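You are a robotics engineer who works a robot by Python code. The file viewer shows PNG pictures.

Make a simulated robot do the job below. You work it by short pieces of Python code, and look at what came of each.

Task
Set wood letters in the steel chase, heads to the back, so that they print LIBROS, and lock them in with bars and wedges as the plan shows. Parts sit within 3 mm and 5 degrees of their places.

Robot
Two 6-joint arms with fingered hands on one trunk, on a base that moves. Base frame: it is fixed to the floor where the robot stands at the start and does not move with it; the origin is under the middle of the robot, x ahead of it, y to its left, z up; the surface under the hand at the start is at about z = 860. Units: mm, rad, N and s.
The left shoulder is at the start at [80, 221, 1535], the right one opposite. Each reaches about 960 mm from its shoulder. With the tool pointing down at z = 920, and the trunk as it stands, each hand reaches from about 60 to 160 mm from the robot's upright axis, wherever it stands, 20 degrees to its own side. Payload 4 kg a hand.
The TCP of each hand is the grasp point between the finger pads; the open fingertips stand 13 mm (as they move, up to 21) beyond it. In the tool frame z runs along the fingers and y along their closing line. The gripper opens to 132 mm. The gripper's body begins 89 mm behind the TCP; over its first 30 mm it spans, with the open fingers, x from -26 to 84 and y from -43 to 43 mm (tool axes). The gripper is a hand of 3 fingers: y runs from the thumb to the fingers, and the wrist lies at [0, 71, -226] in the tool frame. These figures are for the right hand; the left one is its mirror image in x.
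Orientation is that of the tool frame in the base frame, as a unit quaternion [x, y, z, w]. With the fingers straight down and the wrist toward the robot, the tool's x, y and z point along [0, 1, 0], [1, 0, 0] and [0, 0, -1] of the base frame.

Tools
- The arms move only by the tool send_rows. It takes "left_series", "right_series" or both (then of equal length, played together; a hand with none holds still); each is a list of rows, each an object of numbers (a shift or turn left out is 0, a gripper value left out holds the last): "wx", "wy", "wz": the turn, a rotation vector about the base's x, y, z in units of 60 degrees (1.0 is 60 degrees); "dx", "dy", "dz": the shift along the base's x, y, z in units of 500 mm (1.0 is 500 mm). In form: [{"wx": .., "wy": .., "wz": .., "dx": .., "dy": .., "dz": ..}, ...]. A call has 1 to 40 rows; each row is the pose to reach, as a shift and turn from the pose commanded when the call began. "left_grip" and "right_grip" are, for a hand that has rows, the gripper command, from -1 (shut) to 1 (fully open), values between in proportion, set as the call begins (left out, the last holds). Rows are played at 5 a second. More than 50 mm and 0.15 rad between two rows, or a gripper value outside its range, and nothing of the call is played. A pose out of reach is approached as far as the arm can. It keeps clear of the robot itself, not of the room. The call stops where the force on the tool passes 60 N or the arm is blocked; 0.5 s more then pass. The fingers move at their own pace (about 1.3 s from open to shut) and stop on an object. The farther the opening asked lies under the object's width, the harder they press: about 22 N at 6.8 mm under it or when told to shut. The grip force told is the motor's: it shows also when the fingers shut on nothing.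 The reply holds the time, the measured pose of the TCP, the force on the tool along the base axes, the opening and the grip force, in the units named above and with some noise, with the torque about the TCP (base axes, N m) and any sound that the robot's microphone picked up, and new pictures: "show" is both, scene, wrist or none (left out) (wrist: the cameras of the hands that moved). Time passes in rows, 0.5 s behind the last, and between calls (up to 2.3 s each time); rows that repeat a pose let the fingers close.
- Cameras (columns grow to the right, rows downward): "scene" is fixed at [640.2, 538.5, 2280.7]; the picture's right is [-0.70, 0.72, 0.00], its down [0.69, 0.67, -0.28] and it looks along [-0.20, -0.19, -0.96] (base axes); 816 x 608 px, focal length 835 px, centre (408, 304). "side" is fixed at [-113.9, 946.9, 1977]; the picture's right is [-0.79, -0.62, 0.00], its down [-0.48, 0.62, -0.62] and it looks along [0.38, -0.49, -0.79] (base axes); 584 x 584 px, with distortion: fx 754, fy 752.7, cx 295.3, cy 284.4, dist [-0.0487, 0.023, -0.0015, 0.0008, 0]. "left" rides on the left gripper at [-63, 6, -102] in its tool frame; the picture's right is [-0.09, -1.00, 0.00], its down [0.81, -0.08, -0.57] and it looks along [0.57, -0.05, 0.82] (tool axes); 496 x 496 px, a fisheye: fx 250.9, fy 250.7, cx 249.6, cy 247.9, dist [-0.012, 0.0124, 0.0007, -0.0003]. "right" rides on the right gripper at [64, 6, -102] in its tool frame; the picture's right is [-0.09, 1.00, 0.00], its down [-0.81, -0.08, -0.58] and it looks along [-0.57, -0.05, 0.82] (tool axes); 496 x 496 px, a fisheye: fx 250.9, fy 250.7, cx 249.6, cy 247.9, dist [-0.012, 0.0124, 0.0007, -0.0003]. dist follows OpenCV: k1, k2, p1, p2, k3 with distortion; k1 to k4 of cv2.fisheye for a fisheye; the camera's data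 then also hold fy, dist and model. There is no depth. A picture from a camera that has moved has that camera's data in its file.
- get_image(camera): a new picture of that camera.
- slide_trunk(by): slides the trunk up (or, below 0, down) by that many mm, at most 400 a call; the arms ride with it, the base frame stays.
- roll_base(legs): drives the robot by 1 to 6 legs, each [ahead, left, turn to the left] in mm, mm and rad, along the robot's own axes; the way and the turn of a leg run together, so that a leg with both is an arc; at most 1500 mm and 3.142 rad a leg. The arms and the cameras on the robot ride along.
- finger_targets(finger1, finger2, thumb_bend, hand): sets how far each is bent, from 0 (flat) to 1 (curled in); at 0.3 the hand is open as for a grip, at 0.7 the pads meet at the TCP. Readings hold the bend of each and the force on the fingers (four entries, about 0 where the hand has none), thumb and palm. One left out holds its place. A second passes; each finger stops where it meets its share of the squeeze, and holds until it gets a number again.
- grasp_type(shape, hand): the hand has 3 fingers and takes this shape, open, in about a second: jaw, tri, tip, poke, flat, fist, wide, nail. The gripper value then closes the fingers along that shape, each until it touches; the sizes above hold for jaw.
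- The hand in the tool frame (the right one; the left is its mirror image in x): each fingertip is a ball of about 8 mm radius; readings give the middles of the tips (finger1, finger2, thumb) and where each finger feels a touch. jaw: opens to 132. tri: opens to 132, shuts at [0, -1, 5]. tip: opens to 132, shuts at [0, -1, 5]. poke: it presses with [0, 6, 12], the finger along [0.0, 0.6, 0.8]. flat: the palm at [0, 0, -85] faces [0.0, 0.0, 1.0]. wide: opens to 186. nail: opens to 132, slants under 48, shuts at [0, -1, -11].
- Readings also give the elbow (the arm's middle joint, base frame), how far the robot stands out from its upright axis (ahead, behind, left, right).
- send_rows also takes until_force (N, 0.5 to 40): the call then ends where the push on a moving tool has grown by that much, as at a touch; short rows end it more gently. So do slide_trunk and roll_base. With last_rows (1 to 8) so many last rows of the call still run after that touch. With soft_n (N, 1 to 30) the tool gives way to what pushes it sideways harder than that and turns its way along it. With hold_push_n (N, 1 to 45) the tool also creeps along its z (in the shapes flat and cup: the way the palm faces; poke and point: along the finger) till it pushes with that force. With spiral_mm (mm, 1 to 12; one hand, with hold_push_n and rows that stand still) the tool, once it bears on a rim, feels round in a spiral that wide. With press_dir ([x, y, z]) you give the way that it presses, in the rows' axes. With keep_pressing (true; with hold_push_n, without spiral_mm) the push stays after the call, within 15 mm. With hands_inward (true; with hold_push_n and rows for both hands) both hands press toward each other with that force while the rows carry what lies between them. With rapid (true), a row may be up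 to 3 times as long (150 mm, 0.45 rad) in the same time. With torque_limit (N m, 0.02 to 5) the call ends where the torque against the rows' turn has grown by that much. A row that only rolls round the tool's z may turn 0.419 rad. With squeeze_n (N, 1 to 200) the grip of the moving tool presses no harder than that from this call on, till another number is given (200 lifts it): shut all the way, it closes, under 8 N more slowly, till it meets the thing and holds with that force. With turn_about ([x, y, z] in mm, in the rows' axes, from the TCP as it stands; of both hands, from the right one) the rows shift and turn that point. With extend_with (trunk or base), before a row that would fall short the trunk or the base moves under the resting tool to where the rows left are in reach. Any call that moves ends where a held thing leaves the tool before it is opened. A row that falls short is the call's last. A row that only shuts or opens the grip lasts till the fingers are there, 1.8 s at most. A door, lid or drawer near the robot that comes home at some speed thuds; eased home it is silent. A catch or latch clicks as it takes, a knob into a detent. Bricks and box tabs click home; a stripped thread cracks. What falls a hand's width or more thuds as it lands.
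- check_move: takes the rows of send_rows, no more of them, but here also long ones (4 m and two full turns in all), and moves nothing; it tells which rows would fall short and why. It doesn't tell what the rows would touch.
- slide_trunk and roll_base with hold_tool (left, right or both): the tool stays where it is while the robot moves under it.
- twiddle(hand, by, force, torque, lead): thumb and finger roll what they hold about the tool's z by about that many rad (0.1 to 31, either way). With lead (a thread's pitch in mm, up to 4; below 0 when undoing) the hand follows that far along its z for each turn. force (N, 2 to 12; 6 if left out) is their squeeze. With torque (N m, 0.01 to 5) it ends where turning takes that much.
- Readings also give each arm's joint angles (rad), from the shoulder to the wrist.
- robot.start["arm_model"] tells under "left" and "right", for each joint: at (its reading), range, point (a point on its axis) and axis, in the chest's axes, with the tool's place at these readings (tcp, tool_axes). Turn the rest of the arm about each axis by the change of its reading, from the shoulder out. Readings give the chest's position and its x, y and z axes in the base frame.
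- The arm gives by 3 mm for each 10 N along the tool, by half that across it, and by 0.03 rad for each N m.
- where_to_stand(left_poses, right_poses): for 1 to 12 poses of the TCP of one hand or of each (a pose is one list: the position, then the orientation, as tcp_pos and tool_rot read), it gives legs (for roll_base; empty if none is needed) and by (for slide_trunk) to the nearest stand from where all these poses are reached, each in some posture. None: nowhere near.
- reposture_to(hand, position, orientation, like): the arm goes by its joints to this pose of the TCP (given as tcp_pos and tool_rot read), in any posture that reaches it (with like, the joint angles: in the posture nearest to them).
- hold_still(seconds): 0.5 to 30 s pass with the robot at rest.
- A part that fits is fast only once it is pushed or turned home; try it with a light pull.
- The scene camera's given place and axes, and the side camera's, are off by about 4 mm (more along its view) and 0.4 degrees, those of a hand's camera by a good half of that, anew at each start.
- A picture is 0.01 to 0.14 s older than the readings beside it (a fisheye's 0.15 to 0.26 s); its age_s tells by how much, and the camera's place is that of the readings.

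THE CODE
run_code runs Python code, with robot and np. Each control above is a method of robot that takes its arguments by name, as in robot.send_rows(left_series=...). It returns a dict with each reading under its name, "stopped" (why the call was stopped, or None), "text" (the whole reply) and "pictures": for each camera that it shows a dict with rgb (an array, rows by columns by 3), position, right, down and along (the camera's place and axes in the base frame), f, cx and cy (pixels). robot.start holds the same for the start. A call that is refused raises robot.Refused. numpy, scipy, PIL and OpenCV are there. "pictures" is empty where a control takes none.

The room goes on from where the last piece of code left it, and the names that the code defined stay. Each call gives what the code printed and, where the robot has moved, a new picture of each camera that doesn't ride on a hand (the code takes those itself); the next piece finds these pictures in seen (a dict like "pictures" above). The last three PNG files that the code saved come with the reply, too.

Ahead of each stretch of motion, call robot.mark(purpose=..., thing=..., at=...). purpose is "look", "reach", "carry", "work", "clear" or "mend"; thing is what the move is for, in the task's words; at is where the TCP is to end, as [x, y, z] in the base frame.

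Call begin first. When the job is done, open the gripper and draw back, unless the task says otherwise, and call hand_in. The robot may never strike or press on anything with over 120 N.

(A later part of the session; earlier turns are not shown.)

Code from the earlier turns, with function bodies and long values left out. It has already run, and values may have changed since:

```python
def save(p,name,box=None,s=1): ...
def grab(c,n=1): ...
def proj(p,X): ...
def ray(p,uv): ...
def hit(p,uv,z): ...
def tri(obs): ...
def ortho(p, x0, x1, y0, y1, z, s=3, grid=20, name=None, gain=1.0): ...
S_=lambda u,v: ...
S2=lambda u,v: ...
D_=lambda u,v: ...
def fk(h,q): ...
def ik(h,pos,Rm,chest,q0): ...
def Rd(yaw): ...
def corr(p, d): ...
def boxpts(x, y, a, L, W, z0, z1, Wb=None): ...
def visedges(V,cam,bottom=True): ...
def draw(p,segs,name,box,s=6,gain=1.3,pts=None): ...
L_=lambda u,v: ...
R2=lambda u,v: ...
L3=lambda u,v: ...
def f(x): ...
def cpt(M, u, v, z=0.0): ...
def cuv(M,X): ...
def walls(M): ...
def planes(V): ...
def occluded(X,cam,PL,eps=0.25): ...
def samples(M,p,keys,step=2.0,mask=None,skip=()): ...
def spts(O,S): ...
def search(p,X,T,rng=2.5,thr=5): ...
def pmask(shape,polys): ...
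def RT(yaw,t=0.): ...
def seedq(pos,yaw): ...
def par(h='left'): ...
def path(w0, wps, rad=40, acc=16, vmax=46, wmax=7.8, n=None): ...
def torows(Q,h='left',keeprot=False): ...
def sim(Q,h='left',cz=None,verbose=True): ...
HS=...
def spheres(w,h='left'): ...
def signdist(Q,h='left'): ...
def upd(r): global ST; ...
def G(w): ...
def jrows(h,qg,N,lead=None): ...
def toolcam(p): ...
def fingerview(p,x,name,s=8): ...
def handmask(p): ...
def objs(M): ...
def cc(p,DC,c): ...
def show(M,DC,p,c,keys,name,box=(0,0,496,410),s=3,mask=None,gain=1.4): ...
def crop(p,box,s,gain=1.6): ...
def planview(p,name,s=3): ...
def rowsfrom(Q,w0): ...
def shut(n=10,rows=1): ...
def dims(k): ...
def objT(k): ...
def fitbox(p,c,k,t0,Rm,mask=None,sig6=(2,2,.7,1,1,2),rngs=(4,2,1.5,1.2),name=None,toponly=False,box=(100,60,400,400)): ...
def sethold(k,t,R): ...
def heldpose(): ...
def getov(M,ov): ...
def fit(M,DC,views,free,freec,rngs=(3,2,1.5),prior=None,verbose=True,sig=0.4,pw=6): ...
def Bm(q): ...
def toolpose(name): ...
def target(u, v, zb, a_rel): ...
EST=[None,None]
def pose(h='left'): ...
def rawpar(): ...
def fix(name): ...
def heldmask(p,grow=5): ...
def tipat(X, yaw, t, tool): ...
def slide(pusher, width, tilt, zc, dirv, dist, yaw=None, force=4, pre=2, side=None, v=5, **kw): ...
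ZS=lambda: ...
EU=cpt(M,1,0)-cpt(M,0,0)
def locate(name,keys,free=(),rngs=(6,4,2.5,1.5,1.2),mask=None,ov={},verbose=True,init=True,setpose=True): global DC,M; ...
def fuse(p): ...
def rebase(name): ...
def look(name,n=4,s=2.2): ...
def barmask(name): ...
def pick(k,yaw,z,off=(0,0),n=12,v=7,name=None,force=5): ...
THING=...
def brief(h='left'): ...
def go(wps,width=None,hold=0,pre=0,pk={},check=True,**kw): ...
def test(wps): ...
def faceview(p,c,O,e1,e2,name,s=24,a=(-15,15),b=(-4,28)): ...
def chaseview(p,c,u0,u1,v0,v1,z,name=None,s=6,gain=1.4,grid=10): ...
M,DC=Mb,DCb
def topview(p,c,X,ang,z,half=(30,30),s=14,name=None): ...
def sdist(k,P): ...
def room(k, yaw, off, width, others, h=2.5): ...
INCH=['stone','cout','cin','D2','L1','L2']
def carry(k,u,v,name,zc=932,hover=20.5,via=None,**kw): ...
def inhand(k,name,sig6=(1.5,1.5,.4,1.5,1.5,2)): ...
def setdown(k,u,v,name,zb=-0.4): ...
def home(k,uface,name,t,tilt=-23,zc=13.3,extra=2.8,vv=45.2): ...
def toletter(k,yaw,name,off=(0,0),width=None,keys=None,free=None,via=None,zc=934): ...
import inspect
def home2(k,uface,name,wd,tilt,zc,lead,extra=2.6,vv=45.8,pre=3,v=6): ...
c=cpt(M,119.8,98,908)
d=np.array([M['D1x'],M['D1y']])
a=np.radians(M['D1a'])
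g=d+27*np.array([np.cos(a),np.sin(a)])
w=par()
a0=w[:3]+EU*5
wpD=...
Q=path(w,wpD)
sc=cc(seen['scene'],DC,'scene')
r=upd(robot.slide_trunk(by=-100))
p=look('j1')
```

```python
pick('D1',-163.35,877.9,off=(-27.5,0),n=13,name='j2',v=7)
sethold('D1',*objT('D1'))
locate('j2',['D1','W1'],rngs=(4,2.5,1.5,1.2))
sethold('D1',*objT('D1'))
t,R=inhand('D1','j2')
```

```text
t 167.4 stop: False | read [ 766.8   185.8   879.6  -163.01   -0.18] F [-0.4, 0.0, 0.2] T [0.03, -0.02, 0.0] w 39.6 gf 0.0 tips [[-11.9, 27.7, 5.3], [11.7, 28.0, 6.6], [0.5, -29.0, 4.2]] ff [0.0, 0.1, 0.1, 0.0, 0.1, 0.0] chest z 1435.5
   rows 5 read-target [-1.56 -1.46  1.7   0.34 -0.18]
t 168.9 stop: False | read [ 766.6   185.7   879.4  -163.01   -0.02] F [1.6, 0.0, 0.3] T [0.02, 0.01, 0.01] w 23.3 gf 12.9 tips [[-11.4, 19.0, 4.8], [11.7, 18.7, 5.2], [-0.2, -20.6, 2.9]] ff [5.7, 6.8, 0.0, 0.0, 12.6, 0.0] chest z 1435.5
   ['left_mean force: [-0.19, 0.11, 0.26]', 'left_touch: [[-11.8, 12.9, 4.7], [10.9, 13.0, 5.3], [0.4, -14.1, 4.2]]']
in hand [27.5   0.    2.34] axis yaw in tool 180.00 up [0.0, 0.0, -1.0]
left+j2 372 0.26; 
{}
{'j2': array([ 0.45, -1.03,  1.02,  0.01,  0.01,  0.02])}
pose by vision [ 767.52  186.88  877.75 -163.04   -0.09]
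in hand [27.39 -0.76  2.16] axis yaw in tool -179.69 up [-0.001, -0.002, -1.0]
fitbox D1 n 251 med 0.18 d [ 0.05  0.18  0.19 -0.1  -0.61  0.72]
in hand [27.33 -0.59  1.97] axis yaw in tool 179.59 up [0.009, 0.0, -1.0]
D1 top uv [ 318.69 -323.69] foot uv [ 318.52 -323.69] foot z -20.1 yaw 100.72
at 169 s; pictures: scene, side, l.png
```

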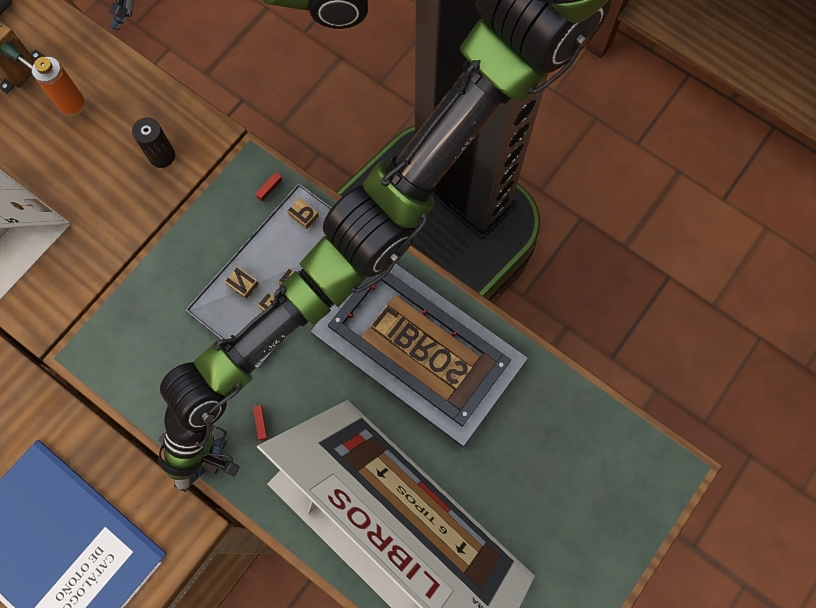

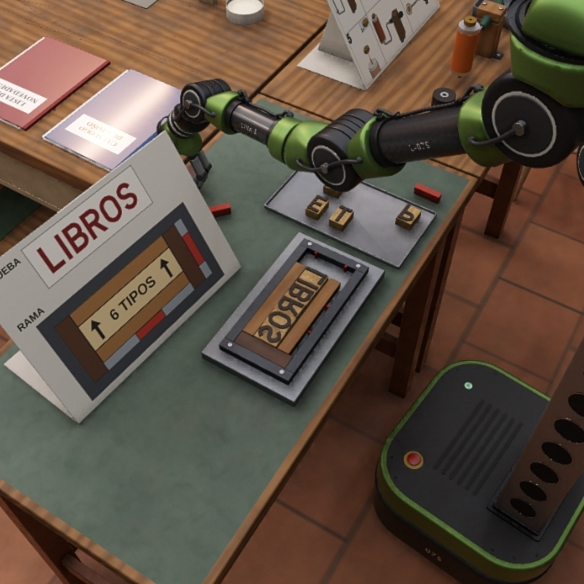

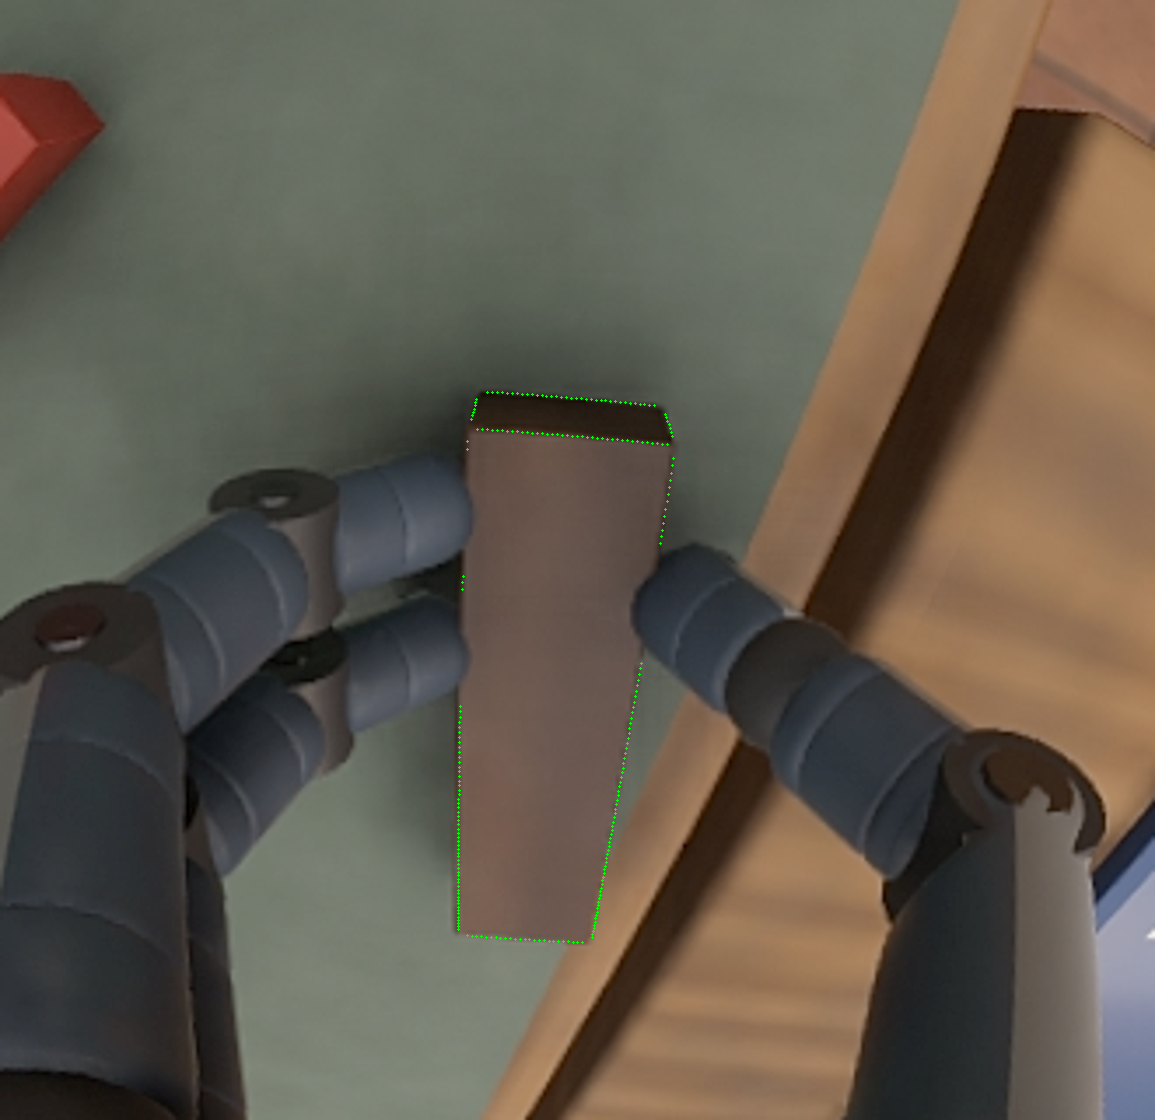

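```python
T=target(225.4,52.5,12,180)
robot.mark(purpose='carry',thing=THING['D1'],at=T[:3].round().tolist())
r=upd(robot.slide_trunk(by=100));EST[0][2]+=100;brief();print(r['stopped'],rawpar(),par())
T=target(225.4,52.5,21,180);print(T)
wp=[(660,150,975,-142,0,46,90),(T[0]+4,T[1]-2,T[2]+16,T[3],0,46,12),(*T,10)]
print(signdist(path(par(),wp)))
go(wp);p=look('j3');M['D1x'],M['D1y']=5000.,5000.
locate('j3',INCH,mask=heldmask(p))
t,R=inhand('D1','j3')
chaseview(p,'left+j3',190,270,-15,120,ZS()+15.6,'a.png',s=7)
```

```text
t 170.8 stop: False | read [ 767.7   187.5   979.   -163.01   -0.02] F [-0.1, -0.8, -0.4] T [0.0, 0.02, 0.01] w 23.3 gf 13.0 tips [[-11.4, 19.0, 4.8], [11.7, 18.7, 5.2], [-0.2, -20.6, 2.9]] ff [5.5, 7.0, 0.0, 0.0, 12.7, 0.0] chest z 1531.8
   ['left_touch: [[-11.8, 13.1, 5.2], [11.2, 13.2, 4.7], [-0.1, -13.9, 4.4]]']
None [ 767.7   187.5   979.   -163.01   -0.02] [ 767.52  186.88  977.75 -163.04   -0.09]
[364.49 206.45 918.78 -83.76   0.  ]
35.93163368507771
t 174.3 stop: False | read [365.2  208.7  920.1  -84.16   0.21] F [-0.4, -0.3, 0.0] T [-0.04, 0.0, -0.02] w 23.2 gf 13.1 tips [[-11.4, 19.0, 4.8], [11.8, 18.3, 4.7], [-0.2, -20.3, 4.0]] ff [5.9, 6.4, 0.1, 0.0, 12.1, 0.0] chest z 1532.7
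   ['left_touch: [[-11.6, 13.1, 4.8], [11.4, 13.4, 5.1], [0.0, -13.4, 4.0]]']
   rows 15 read-target [ 0.71  2.25  1.32 -0.4   0.21]
left+j3 1082 0.34; 
{}
{'j3': array([-0.3 , -0.08, -1.7 ,  0.14, -0.08,  0.04])}
pose by vision [363.83 207.98 921.11 -84.2    0.23]
fitbox D1 n 237 med 0.27 d [ 0.05  0.44 -0.03 -0.6  -0.69  0.17]
in hand [27.29 -0.15  1.99] axis yaw in tool 179.42 up [0.022, 0.011, -1.0]
D1 top uv [224.46  53.05] foot uv [224.35  53.5 ] foot z 23.1 yaw 179.73
at 174 s; pictures: scene, side, l.png, a.png
```

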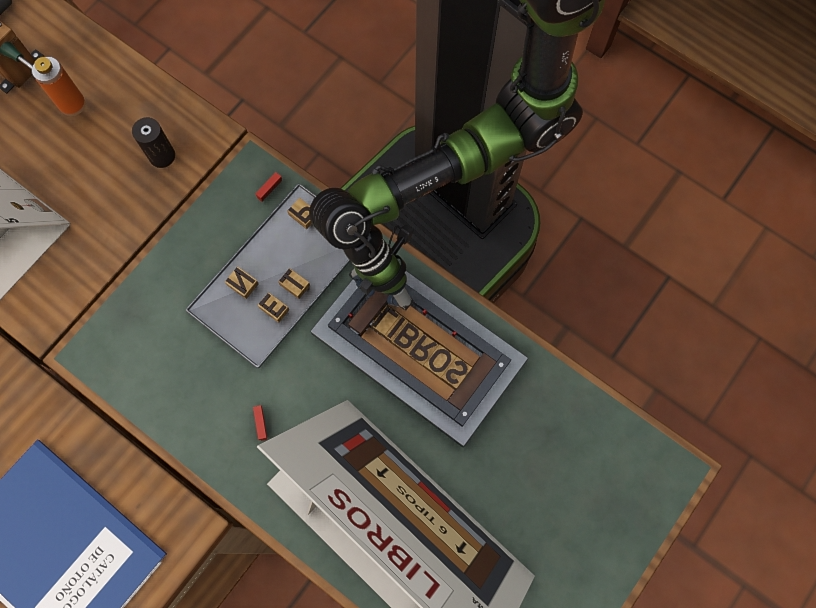

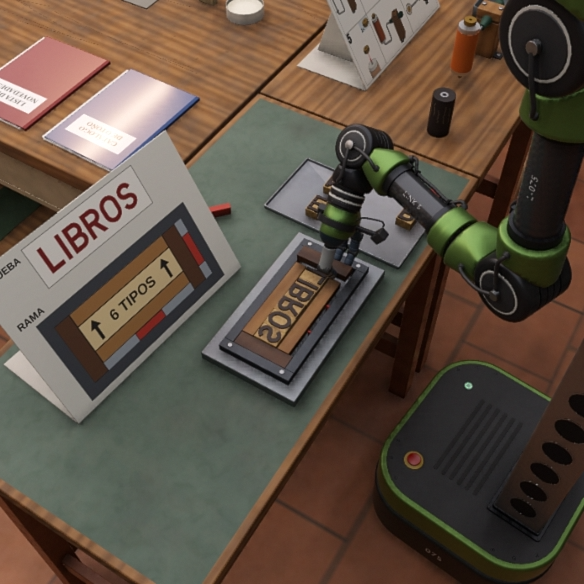

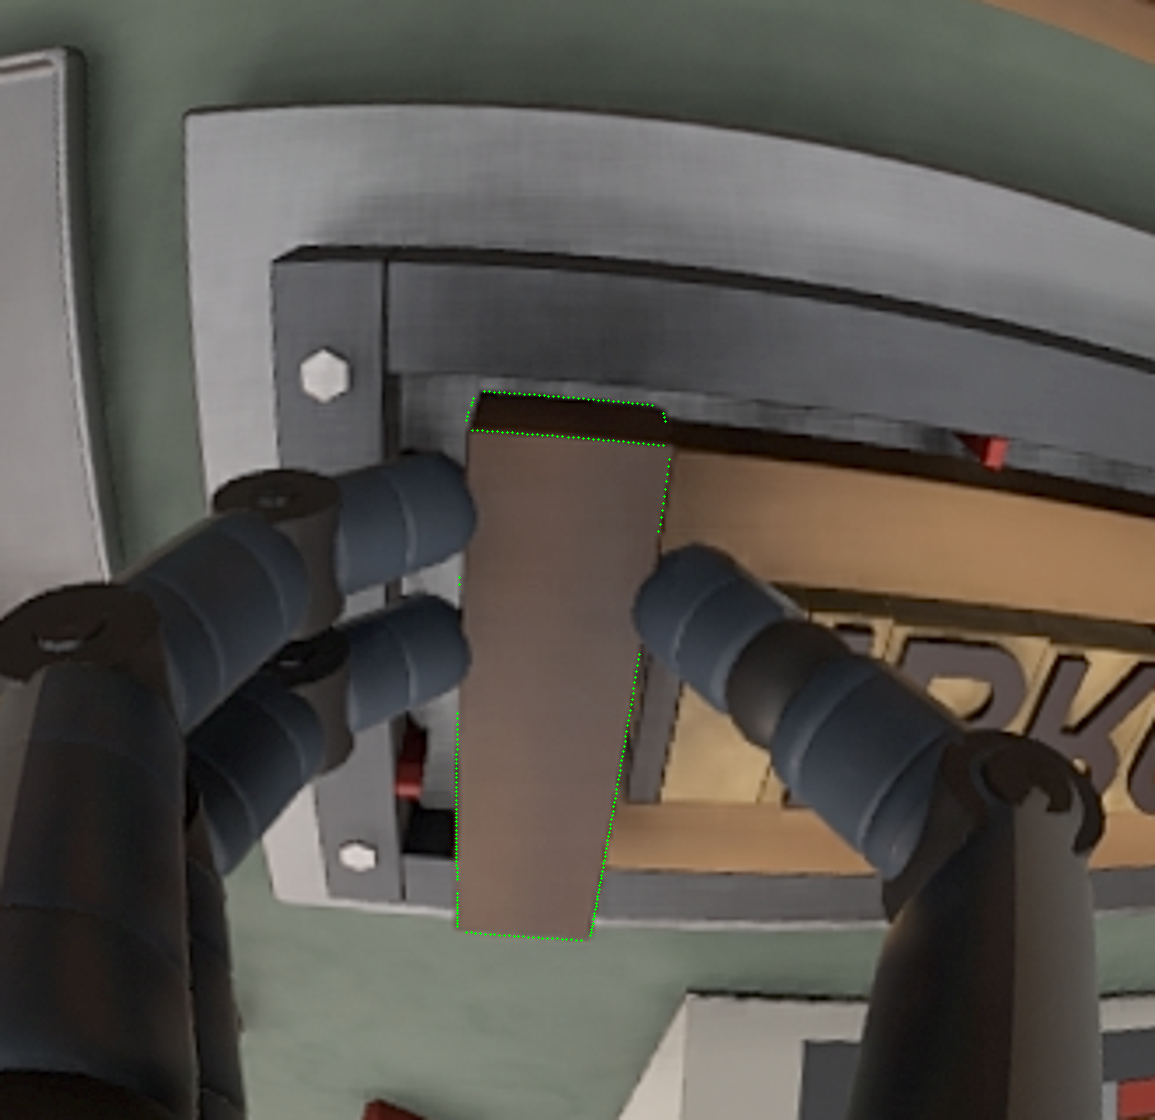

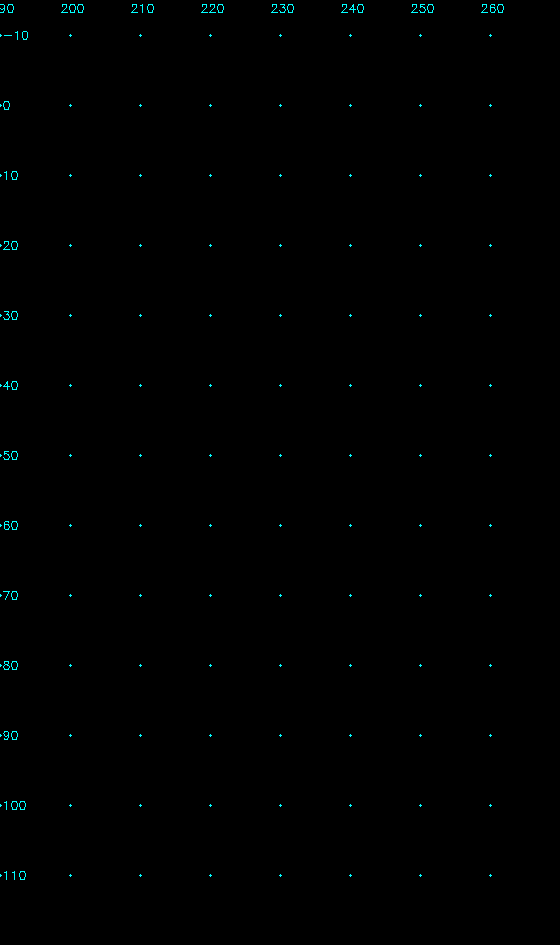

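```python
def footc(k):
    t,R=heldpose();L_d,Wt,H,Wb=dims(k)
    for sx in (-1,1):
        print('  end',[ (np.round(cuv(M,X),1).tolist(),round(float(X[2]-ZS()),1)) for X in [t+R@np.array([sx*L_d/2,sy*Wb/2,-H]) for sy in (-1,1)]])
footc('D1')
T=target(225.2,52.4-0.4,12.5,180);w=par();print(T)
robot.mark(purpose='carry',thing=THING['D1'],at=T[:3].round().tolist())
r=go([(T[0],T[1],w[2]-2,T[3],0,3,1),(*T,2.2)],until_force=4)
p=look('j4');locate('j4',INCH,mask=heldmask(p),rngs=(4,2.5,1.5,1.2));t,R=inhand('D1','j4');footc('D1')
```

```text
end [([211.3, 1.7], 21.7), ([237.8, 1.9], 21.5)]
  end [([210.9, 105.1], 24.7), ([237.3, 105.3], 24.5)]
[364.95 207.22 910.31 -83.92   0.  ]
t 175.8 stop: False | read [365.4  207.   911.4  -83.58  -0.23] F [0.0, 0.0, 0.8] T [0.02, 0.0, 0.0] w 23.2 gf 13.3 tips [[-11.4, 19.0, 4.8], [11.8, 18.3, 4.7], [-0.2, -20.3, 4.0]] ff [5.9, 6.2, 0.0, 0.1, 13.1, 0.1] chest z 1532.7
   ['left_touch: [[-12.4, 13.2, 4.1], [10.9, 12.9, 4.7], [0.1, -15.8, 4.1]]']
   rows 5 read-target [ 0.45 -0.22  1.09  0.35 -0.23]
left+j4 1040 0.33; 
{}
{'j4': array([-0.09, -0.36, -0.29,  0.2 , -0.08,  0.07])}
pose by vision [364.38 206.54 910.13 -83.71  -0.14]
fitbox D1 n 245 med 0.25 d [-0.26  0.17 -0.33 -0.26  0.19 -0.63]
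in hand [27.54  0.01  2.33] axis yaw in tool -179.95 up [0.018, 0.015, -1.0]
D1 top uv [225.87  52.41] foot uv [225.6   52.73] foot z 11.9 yaw 179.58
  end [([212.7, 0.9], 11.1), ([239.2, 1.1], 10.6)]
  end [([212.0, 104.3], 13.2), ([238.5, 104.5], 12.8)]
at 176 s; pictures: scene, side, l.png
```

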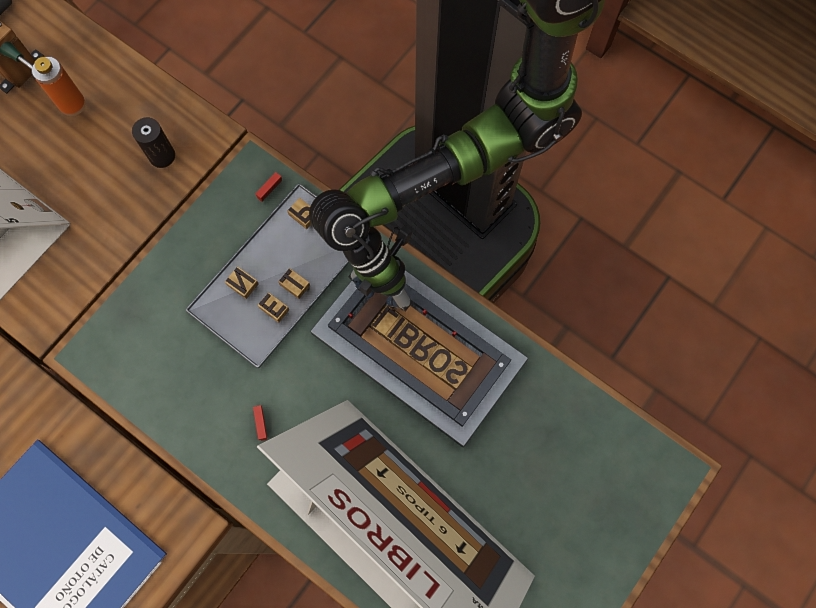

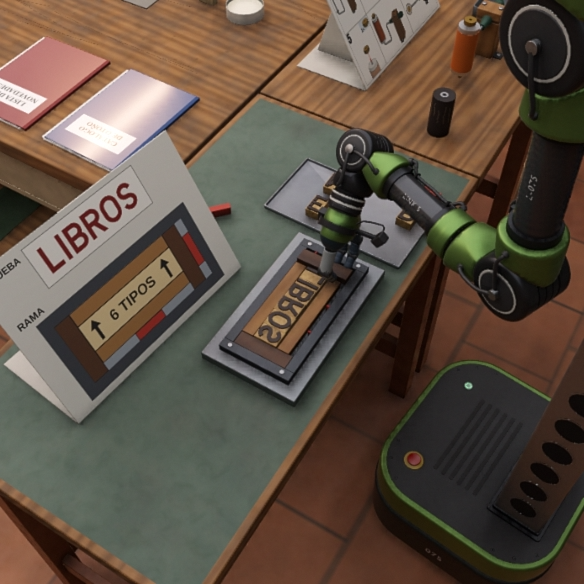

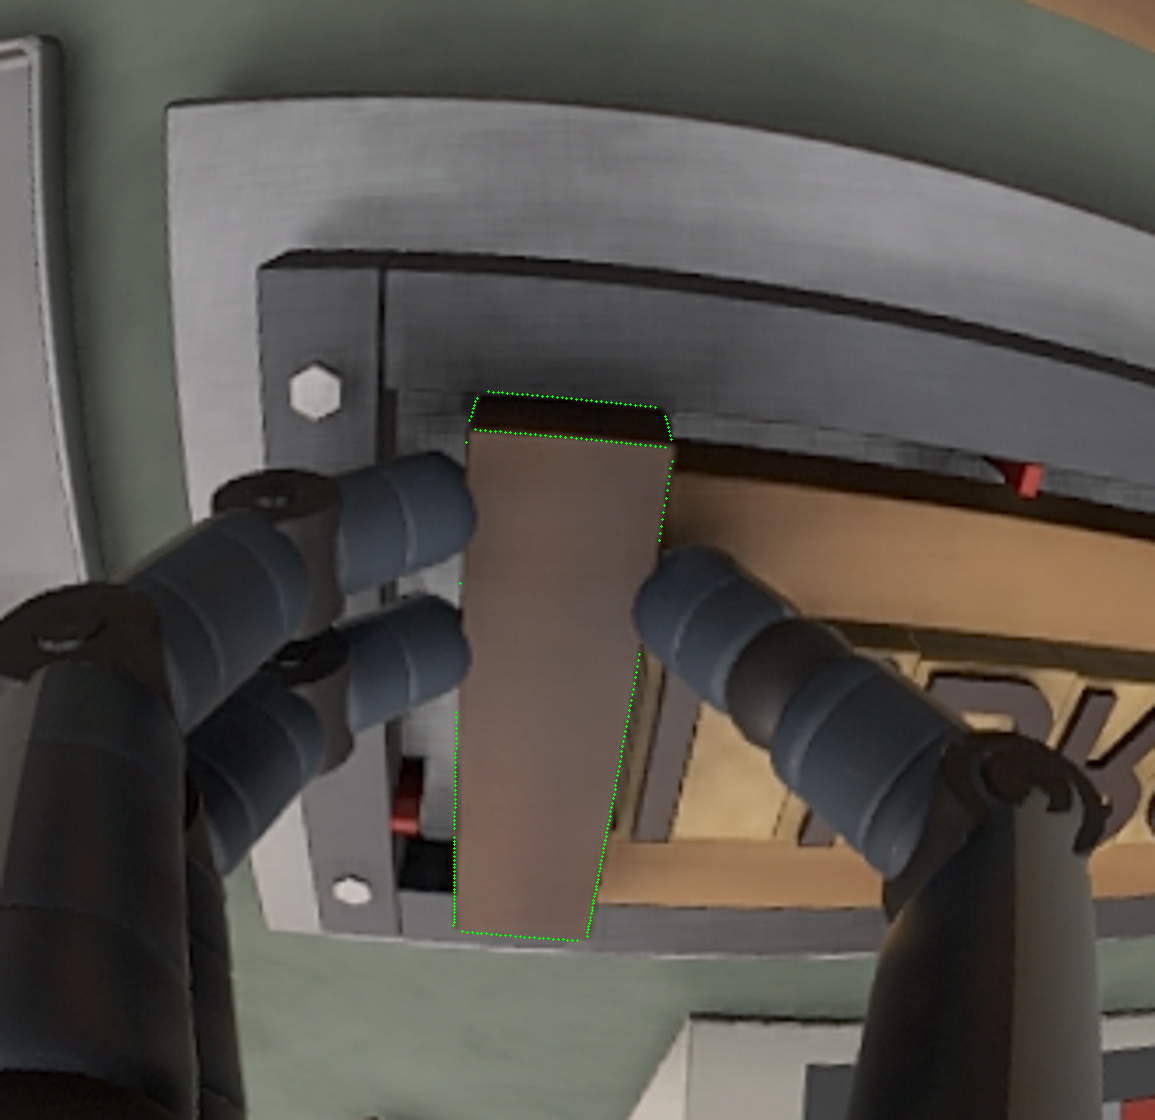

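```python
w=par();print([round(M['W2'+k],2) for k in 'xya'],[round(M['W1'+k],2) for k in 'xya'])
c2=np.array([M['W2x'],M['W2y']])
def flip(tl,zm,xm):
    return [(w[0],w[1],932,w[3],0,14,8),(xm,130,zm,-45,tl*0.85,46,40),(xm,60,zm,-12,tl,46,40),(xm-10,-10,zm,25,tl*0.6,46,40),(c2[0],c2[1]+4,932,88,0,46,14),(c2[0],c2[1],906,94,0,14)]
for tl,zm,xm in [(0,940,380),(10,940,380),(15,940,380),(20,940,380),(25,940,380),(10,935,340),(15,935,340),(20,935,340)]:
    Q=path(w,flip(tl,zm,xm));print(tl,zm,xm,len(Q),robot.check_move(left_series=torows(Q))['text'].split('\n')[0][:200])
```

```text
[np.float64(352.81), np.float64(-97.13), np.float64(4.05)] [np.float64(663.01), np.float64(207.66), np.float64(55.85)]
0 940 380 29 left hand would fall short: row 4, 5, 6, 7, 8, 9, 10, 11, 12, 13, 14, 15, 16, 17, 18, 19, 20, 21, 22, 23, 24, 25, 26, 27, 28, 29 (row 4: joint 5 at its end (1 is at the shoulder); short by 4.0 mm and 
10 940 380 29 left hand would fall short: row 5, 6, 7, 8, 9, 10, 11, 12, 13, 14, 15, 16, 17, 18, 19, 20, 21, 22, 23, 24, 25, 26, 27, 28, 29 (row 5: joint 5 at its end (1 is at the shoulder); short by 15.0 mm and 0.
15 940 380 29 left hand would fall short: row 5, 6, 7, 8, 9, 10, 11, 12, 13, 14, 15, 16, 17, 18, 19, 20, 21, 22, 23, 24, 25, 26, 27, 28, 29 (row 5: joint 5 at its end (1 is at the shoulder); short by 11.0 mm and 0.
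20 940 380 29 left hand would fall short: row 5, 6, 7, 8, 9, 10, 11, 12, 13, 14, 15, 16, 17, 18, 19, 20, 21, 22, 23, 24, 25, 26, 27, 28, 29 (row 5: joint 5 at its end (1 is at the shoulder); short by 6.0 mm and 0.0
25 940 380 30 left hand would fall short: row 7 (row 7: joint 5 at its end (1 is at the shoulder); short by 15.0 mm and 0.14 rad; another posture of the arm reaches the last pose; with extend_with the robot looks f
10 935 340 29 left hand would fall short: row 5, 6, 7, 8, 9, 10, 11, 12, 13, 14, 15, 16, 17, 18, 19, 20, 21, 22, 23, 24, 25, 26, 27, 28, 29 (row 5: joint 5 at its end (1 is at the shoulder); short by 15.0 mm and 0.
15 935 340 29 left hand would fall short: row 5, 6, 7, 8, 9, 10, 11, 12, 13, 14, 15, 16, 17, 18, 19, 20, 21, 22, 23, 24, 25, 26, 27, 28, 29 (row 5: joint 5 at its end (1 is at the shoulder); short by 11.0 mm and 0.
20 935 340 29 left hand would fall short: row 5, 6, 7, 8, 9, 10, 11, 12, 13, 14, 15, 16, 17, 18, 19, 20, 21, 22, 23, 24, 25, 26, 27, 28, 29 (row 5: joint 5 at its end (1 is at the shoulder); short by 5.0 mm and 0.0
at 176 s; pictures: scene, side
```

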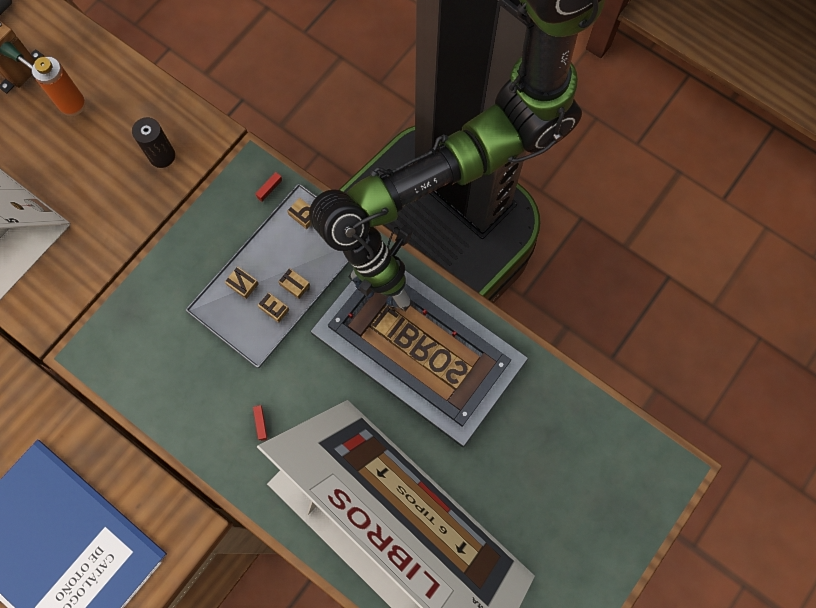

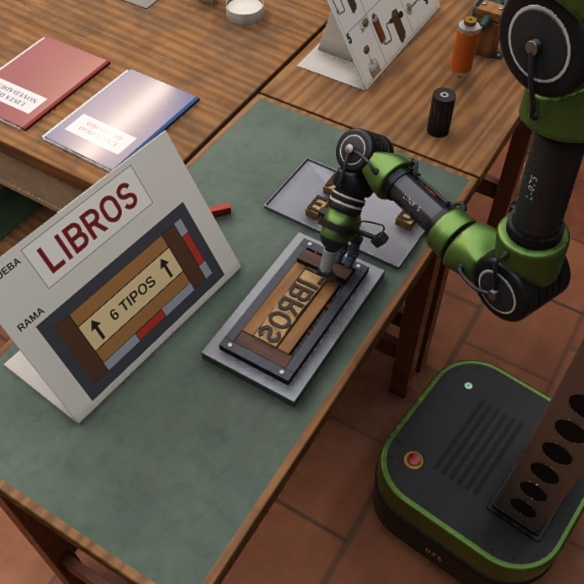

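```python
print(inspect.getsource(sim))
def flip(tl,zm,xm,t0):
    return [(w[0],w[1],928,w[3],2,14,8),(xm-10,165,zm,-66,t0,46,30),(xm,90,zm,-25,tl,46,40),(xm,0,zm,18,tl*0.55,46,40),(c2[0]+3,c2[1]+8,930,84,0,46,14),(c2[0],c2[1],906,94,0,14)]
for tl,zm,xm,t0 in [(26,938,400,18),(28,938,400,22),(30,938,400,24),(30,938,440,24),(34,938,400,26),(28,938,440,20)]:
    Q=path(w,flip(tl,zm,xm,t0));print(tl,zm,xm,t0,len(Q),robot.check_move(left_series=torows(Q))['text'].split('\n')[0][:160])
    print(sim(Q))
```

```text
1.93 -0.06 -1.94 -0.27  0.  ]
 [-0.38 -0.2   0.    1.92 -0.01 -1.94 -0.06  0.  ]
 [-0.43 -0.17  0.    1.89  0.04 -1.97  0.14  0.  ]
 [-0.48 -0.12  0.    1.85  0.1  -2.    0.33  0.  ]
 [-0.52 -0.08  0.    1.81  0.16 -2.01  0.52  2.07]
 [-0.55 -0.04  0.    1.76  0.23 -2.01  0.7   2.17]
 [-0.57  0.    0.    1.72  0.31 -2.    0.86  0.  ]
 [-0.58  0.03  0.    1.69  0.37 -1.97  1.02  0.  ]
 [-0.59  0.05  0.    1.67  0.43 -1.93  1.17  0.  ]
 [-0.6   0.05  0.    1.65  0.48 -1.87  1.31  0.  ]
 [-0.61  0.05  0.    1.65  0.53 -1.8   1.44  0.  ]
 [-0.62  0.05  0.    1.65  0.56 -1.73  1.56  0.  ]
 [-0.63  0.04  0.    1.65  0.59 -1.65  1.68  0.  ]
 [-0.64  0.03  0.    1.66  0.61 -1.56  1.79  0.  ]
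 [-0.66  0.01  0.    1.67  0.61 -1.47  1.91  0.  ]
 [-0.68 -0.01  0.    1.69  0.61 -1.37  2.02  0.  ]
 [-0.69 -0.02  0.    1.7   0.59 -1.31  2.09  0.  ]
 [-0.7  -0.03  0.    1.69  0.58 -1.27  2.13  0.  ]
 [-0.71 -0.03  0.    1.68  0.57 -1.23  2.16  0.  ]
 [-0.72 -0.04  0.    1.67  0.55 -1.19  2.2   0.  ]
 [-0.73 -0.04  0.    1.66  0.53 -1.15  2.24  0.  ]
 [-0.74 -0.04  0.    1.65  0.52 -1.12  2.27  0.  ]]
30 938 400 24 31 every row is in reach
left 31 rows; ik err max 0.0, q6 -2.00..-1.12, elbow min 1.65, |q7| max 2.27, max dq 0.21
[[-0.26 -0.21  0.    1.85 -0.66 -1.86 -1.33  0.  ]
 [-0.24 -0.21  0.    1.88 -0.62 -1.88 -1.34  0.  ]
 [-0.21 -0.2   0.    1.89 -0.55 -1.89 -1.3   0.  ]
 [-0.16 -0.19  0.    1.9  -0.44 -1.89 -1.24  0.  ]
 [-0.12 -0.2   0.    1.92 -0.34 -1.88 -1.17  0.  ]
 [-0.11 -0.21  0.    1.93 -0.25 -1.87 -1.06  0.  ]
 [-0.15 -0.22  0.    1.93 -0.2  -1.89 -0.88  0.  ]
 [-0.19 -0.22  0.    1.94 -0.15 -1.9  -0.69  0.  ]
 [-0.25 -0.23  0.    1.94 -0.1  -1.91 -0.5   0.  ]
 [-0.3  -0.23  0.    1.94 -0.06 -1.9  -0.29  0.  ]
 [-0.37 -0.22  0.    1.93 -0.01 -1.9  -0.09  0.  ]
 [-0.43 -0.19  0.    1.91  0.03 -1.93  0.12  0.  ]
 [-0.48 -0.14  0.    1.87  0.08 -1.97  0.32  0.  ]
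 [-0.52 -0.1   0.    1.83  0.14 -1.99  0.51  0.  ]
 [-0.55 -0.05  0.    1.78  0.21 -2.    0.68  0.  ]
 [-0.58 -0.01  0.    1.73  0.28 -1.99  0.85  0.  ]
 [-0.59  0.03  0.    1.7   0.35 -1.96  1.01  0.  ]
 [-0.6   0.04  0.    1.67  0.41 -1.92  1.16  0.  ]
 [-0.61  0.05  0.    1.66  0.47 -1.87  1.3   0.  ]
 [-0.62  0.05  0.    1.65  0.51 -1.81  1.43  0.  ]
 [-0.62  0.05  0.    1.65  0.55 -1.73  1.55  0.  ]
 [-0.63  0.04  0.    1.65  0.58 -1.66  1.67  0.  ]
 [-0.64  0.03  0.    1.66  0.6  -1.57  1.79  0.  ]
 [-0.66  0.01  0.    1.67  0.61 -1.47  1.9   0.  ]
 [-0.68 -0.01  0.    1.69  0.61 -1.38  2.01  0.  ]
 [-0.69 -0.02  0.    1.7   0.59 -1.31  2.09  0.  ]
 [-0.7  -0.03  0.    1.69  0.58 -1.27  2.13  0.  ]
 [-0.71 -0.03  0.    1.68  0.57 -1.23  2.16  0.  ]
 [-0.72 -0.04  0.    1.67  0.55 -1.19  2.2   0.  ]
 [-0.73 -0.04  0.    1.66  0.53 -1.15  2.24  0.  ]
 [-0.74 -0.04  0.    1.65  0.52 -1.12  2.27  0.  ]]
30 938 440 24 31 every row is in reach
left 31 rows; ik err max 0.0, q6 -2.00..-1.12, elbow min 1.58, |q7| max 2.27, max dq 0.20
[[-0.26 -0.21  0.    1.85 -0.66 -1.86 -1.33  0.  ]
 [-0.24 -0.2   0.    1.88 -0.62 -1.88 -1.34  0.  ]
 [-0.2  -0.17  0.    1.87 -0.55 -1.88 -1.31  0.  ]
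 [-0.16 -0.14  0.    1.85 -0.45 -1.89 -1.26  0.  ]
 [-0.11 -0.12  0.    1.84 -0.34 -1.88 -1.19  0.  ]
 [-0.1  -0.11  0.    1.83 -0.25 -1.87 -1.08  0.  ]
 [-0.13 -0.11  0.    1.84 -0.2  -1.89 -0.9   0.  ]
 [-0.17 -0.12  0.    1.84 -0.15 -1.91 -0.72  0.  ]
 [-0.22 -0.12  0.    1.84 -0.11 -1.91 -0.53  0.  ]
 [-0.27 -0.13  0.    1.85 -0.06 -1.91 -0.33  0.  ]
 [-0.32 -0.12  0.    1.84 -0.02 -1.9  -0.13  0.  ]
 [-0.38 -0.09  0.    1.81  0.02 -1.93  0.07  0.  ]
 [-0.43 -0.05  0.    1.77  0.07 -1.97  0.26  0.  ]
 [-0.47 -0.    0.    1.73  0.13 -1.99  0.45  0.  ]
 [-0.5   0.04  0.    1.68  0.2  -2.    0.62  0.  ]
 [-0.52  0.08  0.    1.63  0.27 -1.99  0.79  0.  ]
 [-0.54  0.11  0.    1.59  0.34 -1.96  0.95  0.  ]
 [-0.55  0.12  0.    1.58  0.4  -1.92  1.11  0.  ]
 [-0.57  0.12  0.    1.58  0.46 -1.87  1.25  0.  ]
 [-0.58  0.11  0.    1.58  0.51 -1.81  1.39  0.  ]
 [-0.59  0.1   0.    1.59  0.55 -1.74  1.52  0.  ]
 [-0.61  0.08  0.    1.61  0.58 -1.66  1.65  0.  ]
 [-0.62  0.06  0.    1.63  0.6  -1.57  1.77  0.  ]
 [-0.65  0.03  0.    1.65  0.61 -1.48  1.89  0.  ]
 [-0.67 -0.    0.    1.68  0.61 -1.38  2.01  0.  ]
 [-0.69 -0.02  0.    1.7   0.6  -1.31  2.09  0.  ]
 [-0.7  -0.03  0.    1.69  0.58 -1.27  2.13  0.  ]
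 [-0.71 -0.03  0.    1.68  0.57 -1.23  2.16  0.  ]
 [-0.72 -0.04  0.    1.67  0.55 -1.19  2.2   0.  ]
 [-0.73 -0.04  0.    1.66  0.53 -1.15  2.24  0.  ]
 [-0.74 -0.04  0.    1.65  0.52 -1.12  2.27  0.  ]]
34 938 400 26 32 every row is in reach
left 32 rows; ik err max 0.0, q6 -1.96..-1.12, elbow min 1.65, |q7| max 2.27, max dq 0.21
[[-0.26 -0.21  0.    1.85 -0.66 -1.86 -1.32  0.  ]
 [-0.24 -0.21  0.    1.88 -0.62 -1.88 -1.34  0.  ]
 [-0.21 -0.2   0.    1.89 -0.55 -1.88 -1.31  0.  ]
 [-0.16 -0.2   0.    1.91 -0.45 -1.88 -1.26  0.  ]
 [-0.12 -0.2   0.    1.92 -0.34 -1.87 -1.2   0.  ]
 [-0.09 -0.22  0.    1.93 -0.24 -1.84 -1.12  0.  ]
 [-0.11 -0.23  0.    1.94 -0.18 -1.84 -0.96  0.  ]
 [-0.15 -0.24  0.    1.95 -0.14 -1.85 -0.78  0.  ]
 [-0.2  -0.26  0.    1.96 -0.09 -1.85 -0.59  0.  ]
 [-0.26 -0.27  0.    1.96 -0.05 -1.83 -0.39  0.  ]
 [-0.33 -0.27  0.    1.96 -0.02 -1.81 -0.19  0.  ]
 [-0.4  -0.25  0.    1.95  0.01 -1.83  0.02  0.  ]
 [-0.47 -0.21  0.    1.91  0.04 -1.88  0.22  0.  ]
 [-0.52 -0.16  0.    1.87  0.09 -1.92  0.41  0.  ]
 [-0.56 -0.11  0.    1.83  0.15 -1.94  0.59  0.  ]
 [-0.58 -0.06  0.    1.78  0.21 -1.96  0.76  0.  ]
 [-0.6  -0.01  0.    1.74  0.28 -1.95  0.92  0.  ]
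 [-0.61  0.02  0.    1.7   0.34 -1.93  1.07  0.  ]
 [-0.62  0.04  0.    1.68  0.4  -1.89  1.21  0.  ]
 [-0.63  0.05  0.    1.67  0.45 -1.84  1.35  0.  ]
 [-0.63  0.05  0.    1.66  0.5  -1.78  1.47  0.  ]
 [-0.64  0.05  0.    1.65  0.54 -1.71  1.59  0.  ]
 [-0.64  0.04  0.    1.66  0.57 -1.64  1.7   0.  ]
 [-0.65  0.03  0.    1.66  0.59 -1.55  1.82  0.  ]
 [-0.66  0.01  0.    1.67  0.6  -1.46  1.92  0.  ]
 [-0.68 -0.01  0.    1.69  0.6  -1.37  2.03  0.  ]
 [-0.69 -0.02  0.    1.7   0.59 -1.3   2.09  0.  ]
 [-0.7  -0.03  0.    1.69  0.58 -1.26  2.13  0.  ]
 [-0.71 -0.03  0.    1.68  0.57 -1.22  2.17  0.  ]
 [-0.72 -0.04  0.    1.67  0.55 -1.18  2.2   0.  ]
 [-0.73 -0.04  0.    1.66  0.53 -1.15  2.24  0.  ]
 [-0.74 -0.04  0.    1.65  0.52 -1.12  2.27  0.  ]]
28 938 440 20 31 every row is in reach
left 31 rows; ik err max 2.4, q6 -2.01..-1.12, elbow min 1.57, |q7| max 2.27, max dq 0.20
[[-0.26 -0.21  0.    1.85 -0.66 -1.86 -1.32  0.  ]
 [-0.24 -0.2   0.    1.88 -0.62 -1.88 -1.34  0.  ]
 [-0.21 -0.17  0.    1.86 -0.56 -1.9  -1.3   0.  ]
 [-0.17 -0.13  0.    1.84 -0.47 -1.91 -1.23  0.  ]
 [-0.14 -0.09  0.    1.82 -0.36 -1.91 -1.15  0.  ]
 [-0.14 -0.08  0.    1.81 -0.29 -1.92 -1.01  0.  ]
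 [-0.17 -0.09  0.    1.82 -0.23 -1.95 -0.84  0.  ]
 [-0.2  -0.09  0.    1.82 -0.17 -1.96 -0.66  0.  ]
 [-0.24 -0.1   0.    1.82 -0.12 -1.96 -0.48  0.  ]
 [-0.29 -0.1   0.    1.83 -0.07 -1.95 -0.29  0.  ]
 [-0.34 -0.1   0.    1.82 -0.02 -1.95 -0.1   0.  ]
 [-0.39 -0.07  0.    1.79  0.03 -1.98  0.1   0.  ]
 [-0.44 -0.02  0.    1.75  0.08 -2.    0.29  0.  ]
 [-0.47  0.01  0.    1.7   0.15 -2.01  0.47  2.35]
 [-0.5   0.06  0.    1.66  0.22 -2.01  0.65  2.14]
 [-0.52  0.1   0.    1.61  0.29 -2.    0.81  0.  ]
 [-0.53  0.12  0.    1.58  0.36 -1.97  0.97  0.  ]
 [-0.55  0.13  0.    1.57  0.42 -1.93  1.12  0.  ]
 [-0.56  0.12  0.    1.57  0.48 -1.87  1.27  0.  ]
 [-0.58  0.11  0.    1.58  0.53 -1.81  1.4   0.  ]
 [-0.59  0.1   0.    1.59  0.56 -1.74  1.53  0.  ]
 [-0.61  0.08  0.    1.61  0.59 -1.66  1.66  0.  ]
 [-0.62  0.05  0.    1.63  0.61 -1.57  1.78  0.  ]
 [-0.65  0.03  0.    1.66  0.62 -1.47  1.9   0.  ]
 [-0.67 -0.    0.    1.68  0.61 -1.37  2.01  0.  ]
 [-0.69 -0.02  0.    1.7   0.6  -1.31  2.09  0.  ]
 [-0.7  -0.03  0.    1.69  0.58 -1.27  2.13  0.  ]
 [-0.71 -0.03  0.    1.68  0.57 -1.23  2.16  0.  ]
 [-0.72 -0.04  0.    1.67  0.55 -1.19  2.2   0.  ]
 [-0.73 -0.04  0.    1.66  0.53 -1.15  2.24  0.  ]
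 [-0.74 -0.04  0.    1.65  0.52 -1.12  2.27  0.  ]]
at 176 s; pictures: scene, side
```

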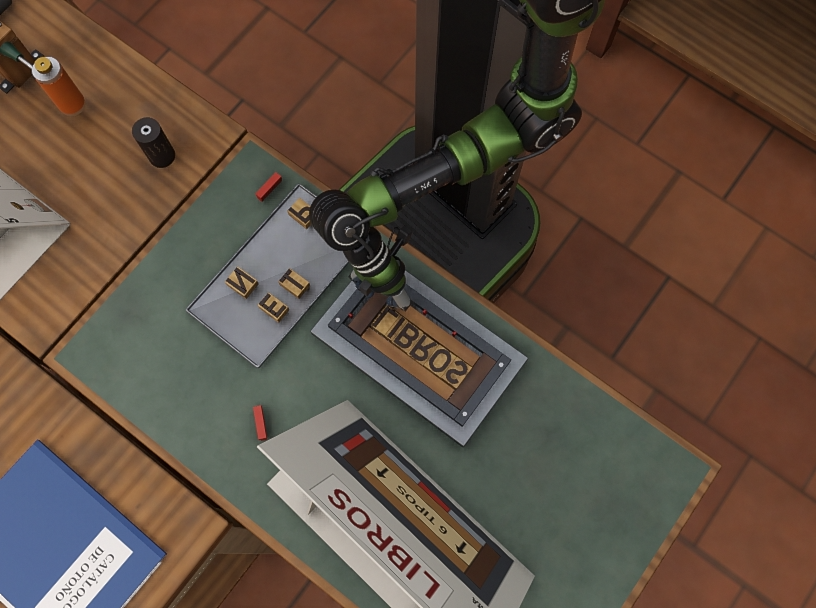

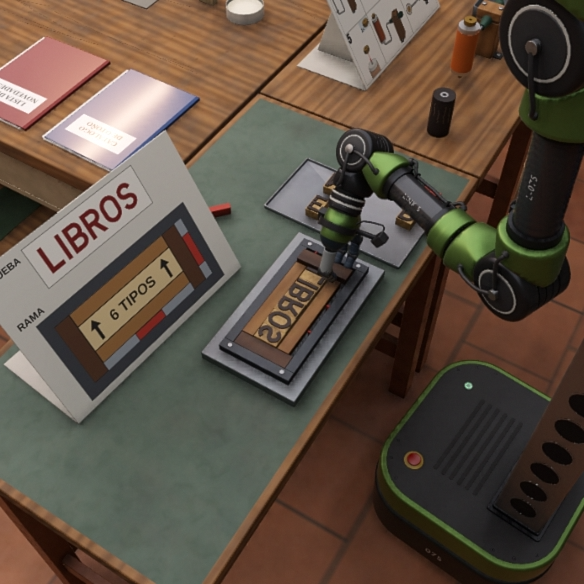

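```python
w=par();robot.mark(purpose='clear',thing=THING['D1'],at=[round(w[0]),round(w[1]),913])
go([(w[0],w[1],w[2]+3,w[3],0,4)],width=33,pre=2)
p=look('j5');c=cpt(M,225.6,52.6);M.update(D1x=c[0],D1y=c[1],D1a=M['ca'],D1z=1.)
locate('j5',INCH,rngs=(4,2.5,1.5,1.2));INCH.append('D1')
locate('j5',INCH,['D1x','D1y','D1a'],rngs=(4,3,2,1.2),init=False);print(cuv(M,[M['D1x'],M['D1y']]),M['D1a']-M['ca'])
show(M,DC,p,'left+j5',INCH,'l.png',s=2.6,mask=handmask(p))
```

```text
t 177.6 stop: False | read [365.8  205.2  913.2  -83.58  -0.2 ] F [-0.3, 0.6, -1.0] T [0.0, 0.04, 0.03] w 33.5 gf 0.1 tips [[-11.5, 23.7, 4.6], [12.0, 24.8, 5.8], [0.1, -26.9, 3.9]] ff [0.1, 0.0, 0.0, 0.0, 0.0, 0.0] chest z 1532.7
   rows 3 read-target [ 1.42 -1.34  0.07  0.14 -0.2 ]
left+j5 1239 0.40; 
{}
{'j5': array([ 0.33, -0.26,  0.31,  0.32, -0.07,  0.14])}
pose by vision [364.53 205.61 911.96 -83.72  -0.18]
left+j5 1451 0.38; 
{'D1x': 391.92, 'D1y': 209.5, 'D1a': 6.73}
{'j5': array([ 0.33, -0.28,  0.28,  0.31, -0.07,  0.14])}
pose by vision [364.51 205.59 911.98 -83.72  -0.17]
[225.94  52.23] 0.07534419519232571
at 178 s; pictures: scene, side, l.png
```

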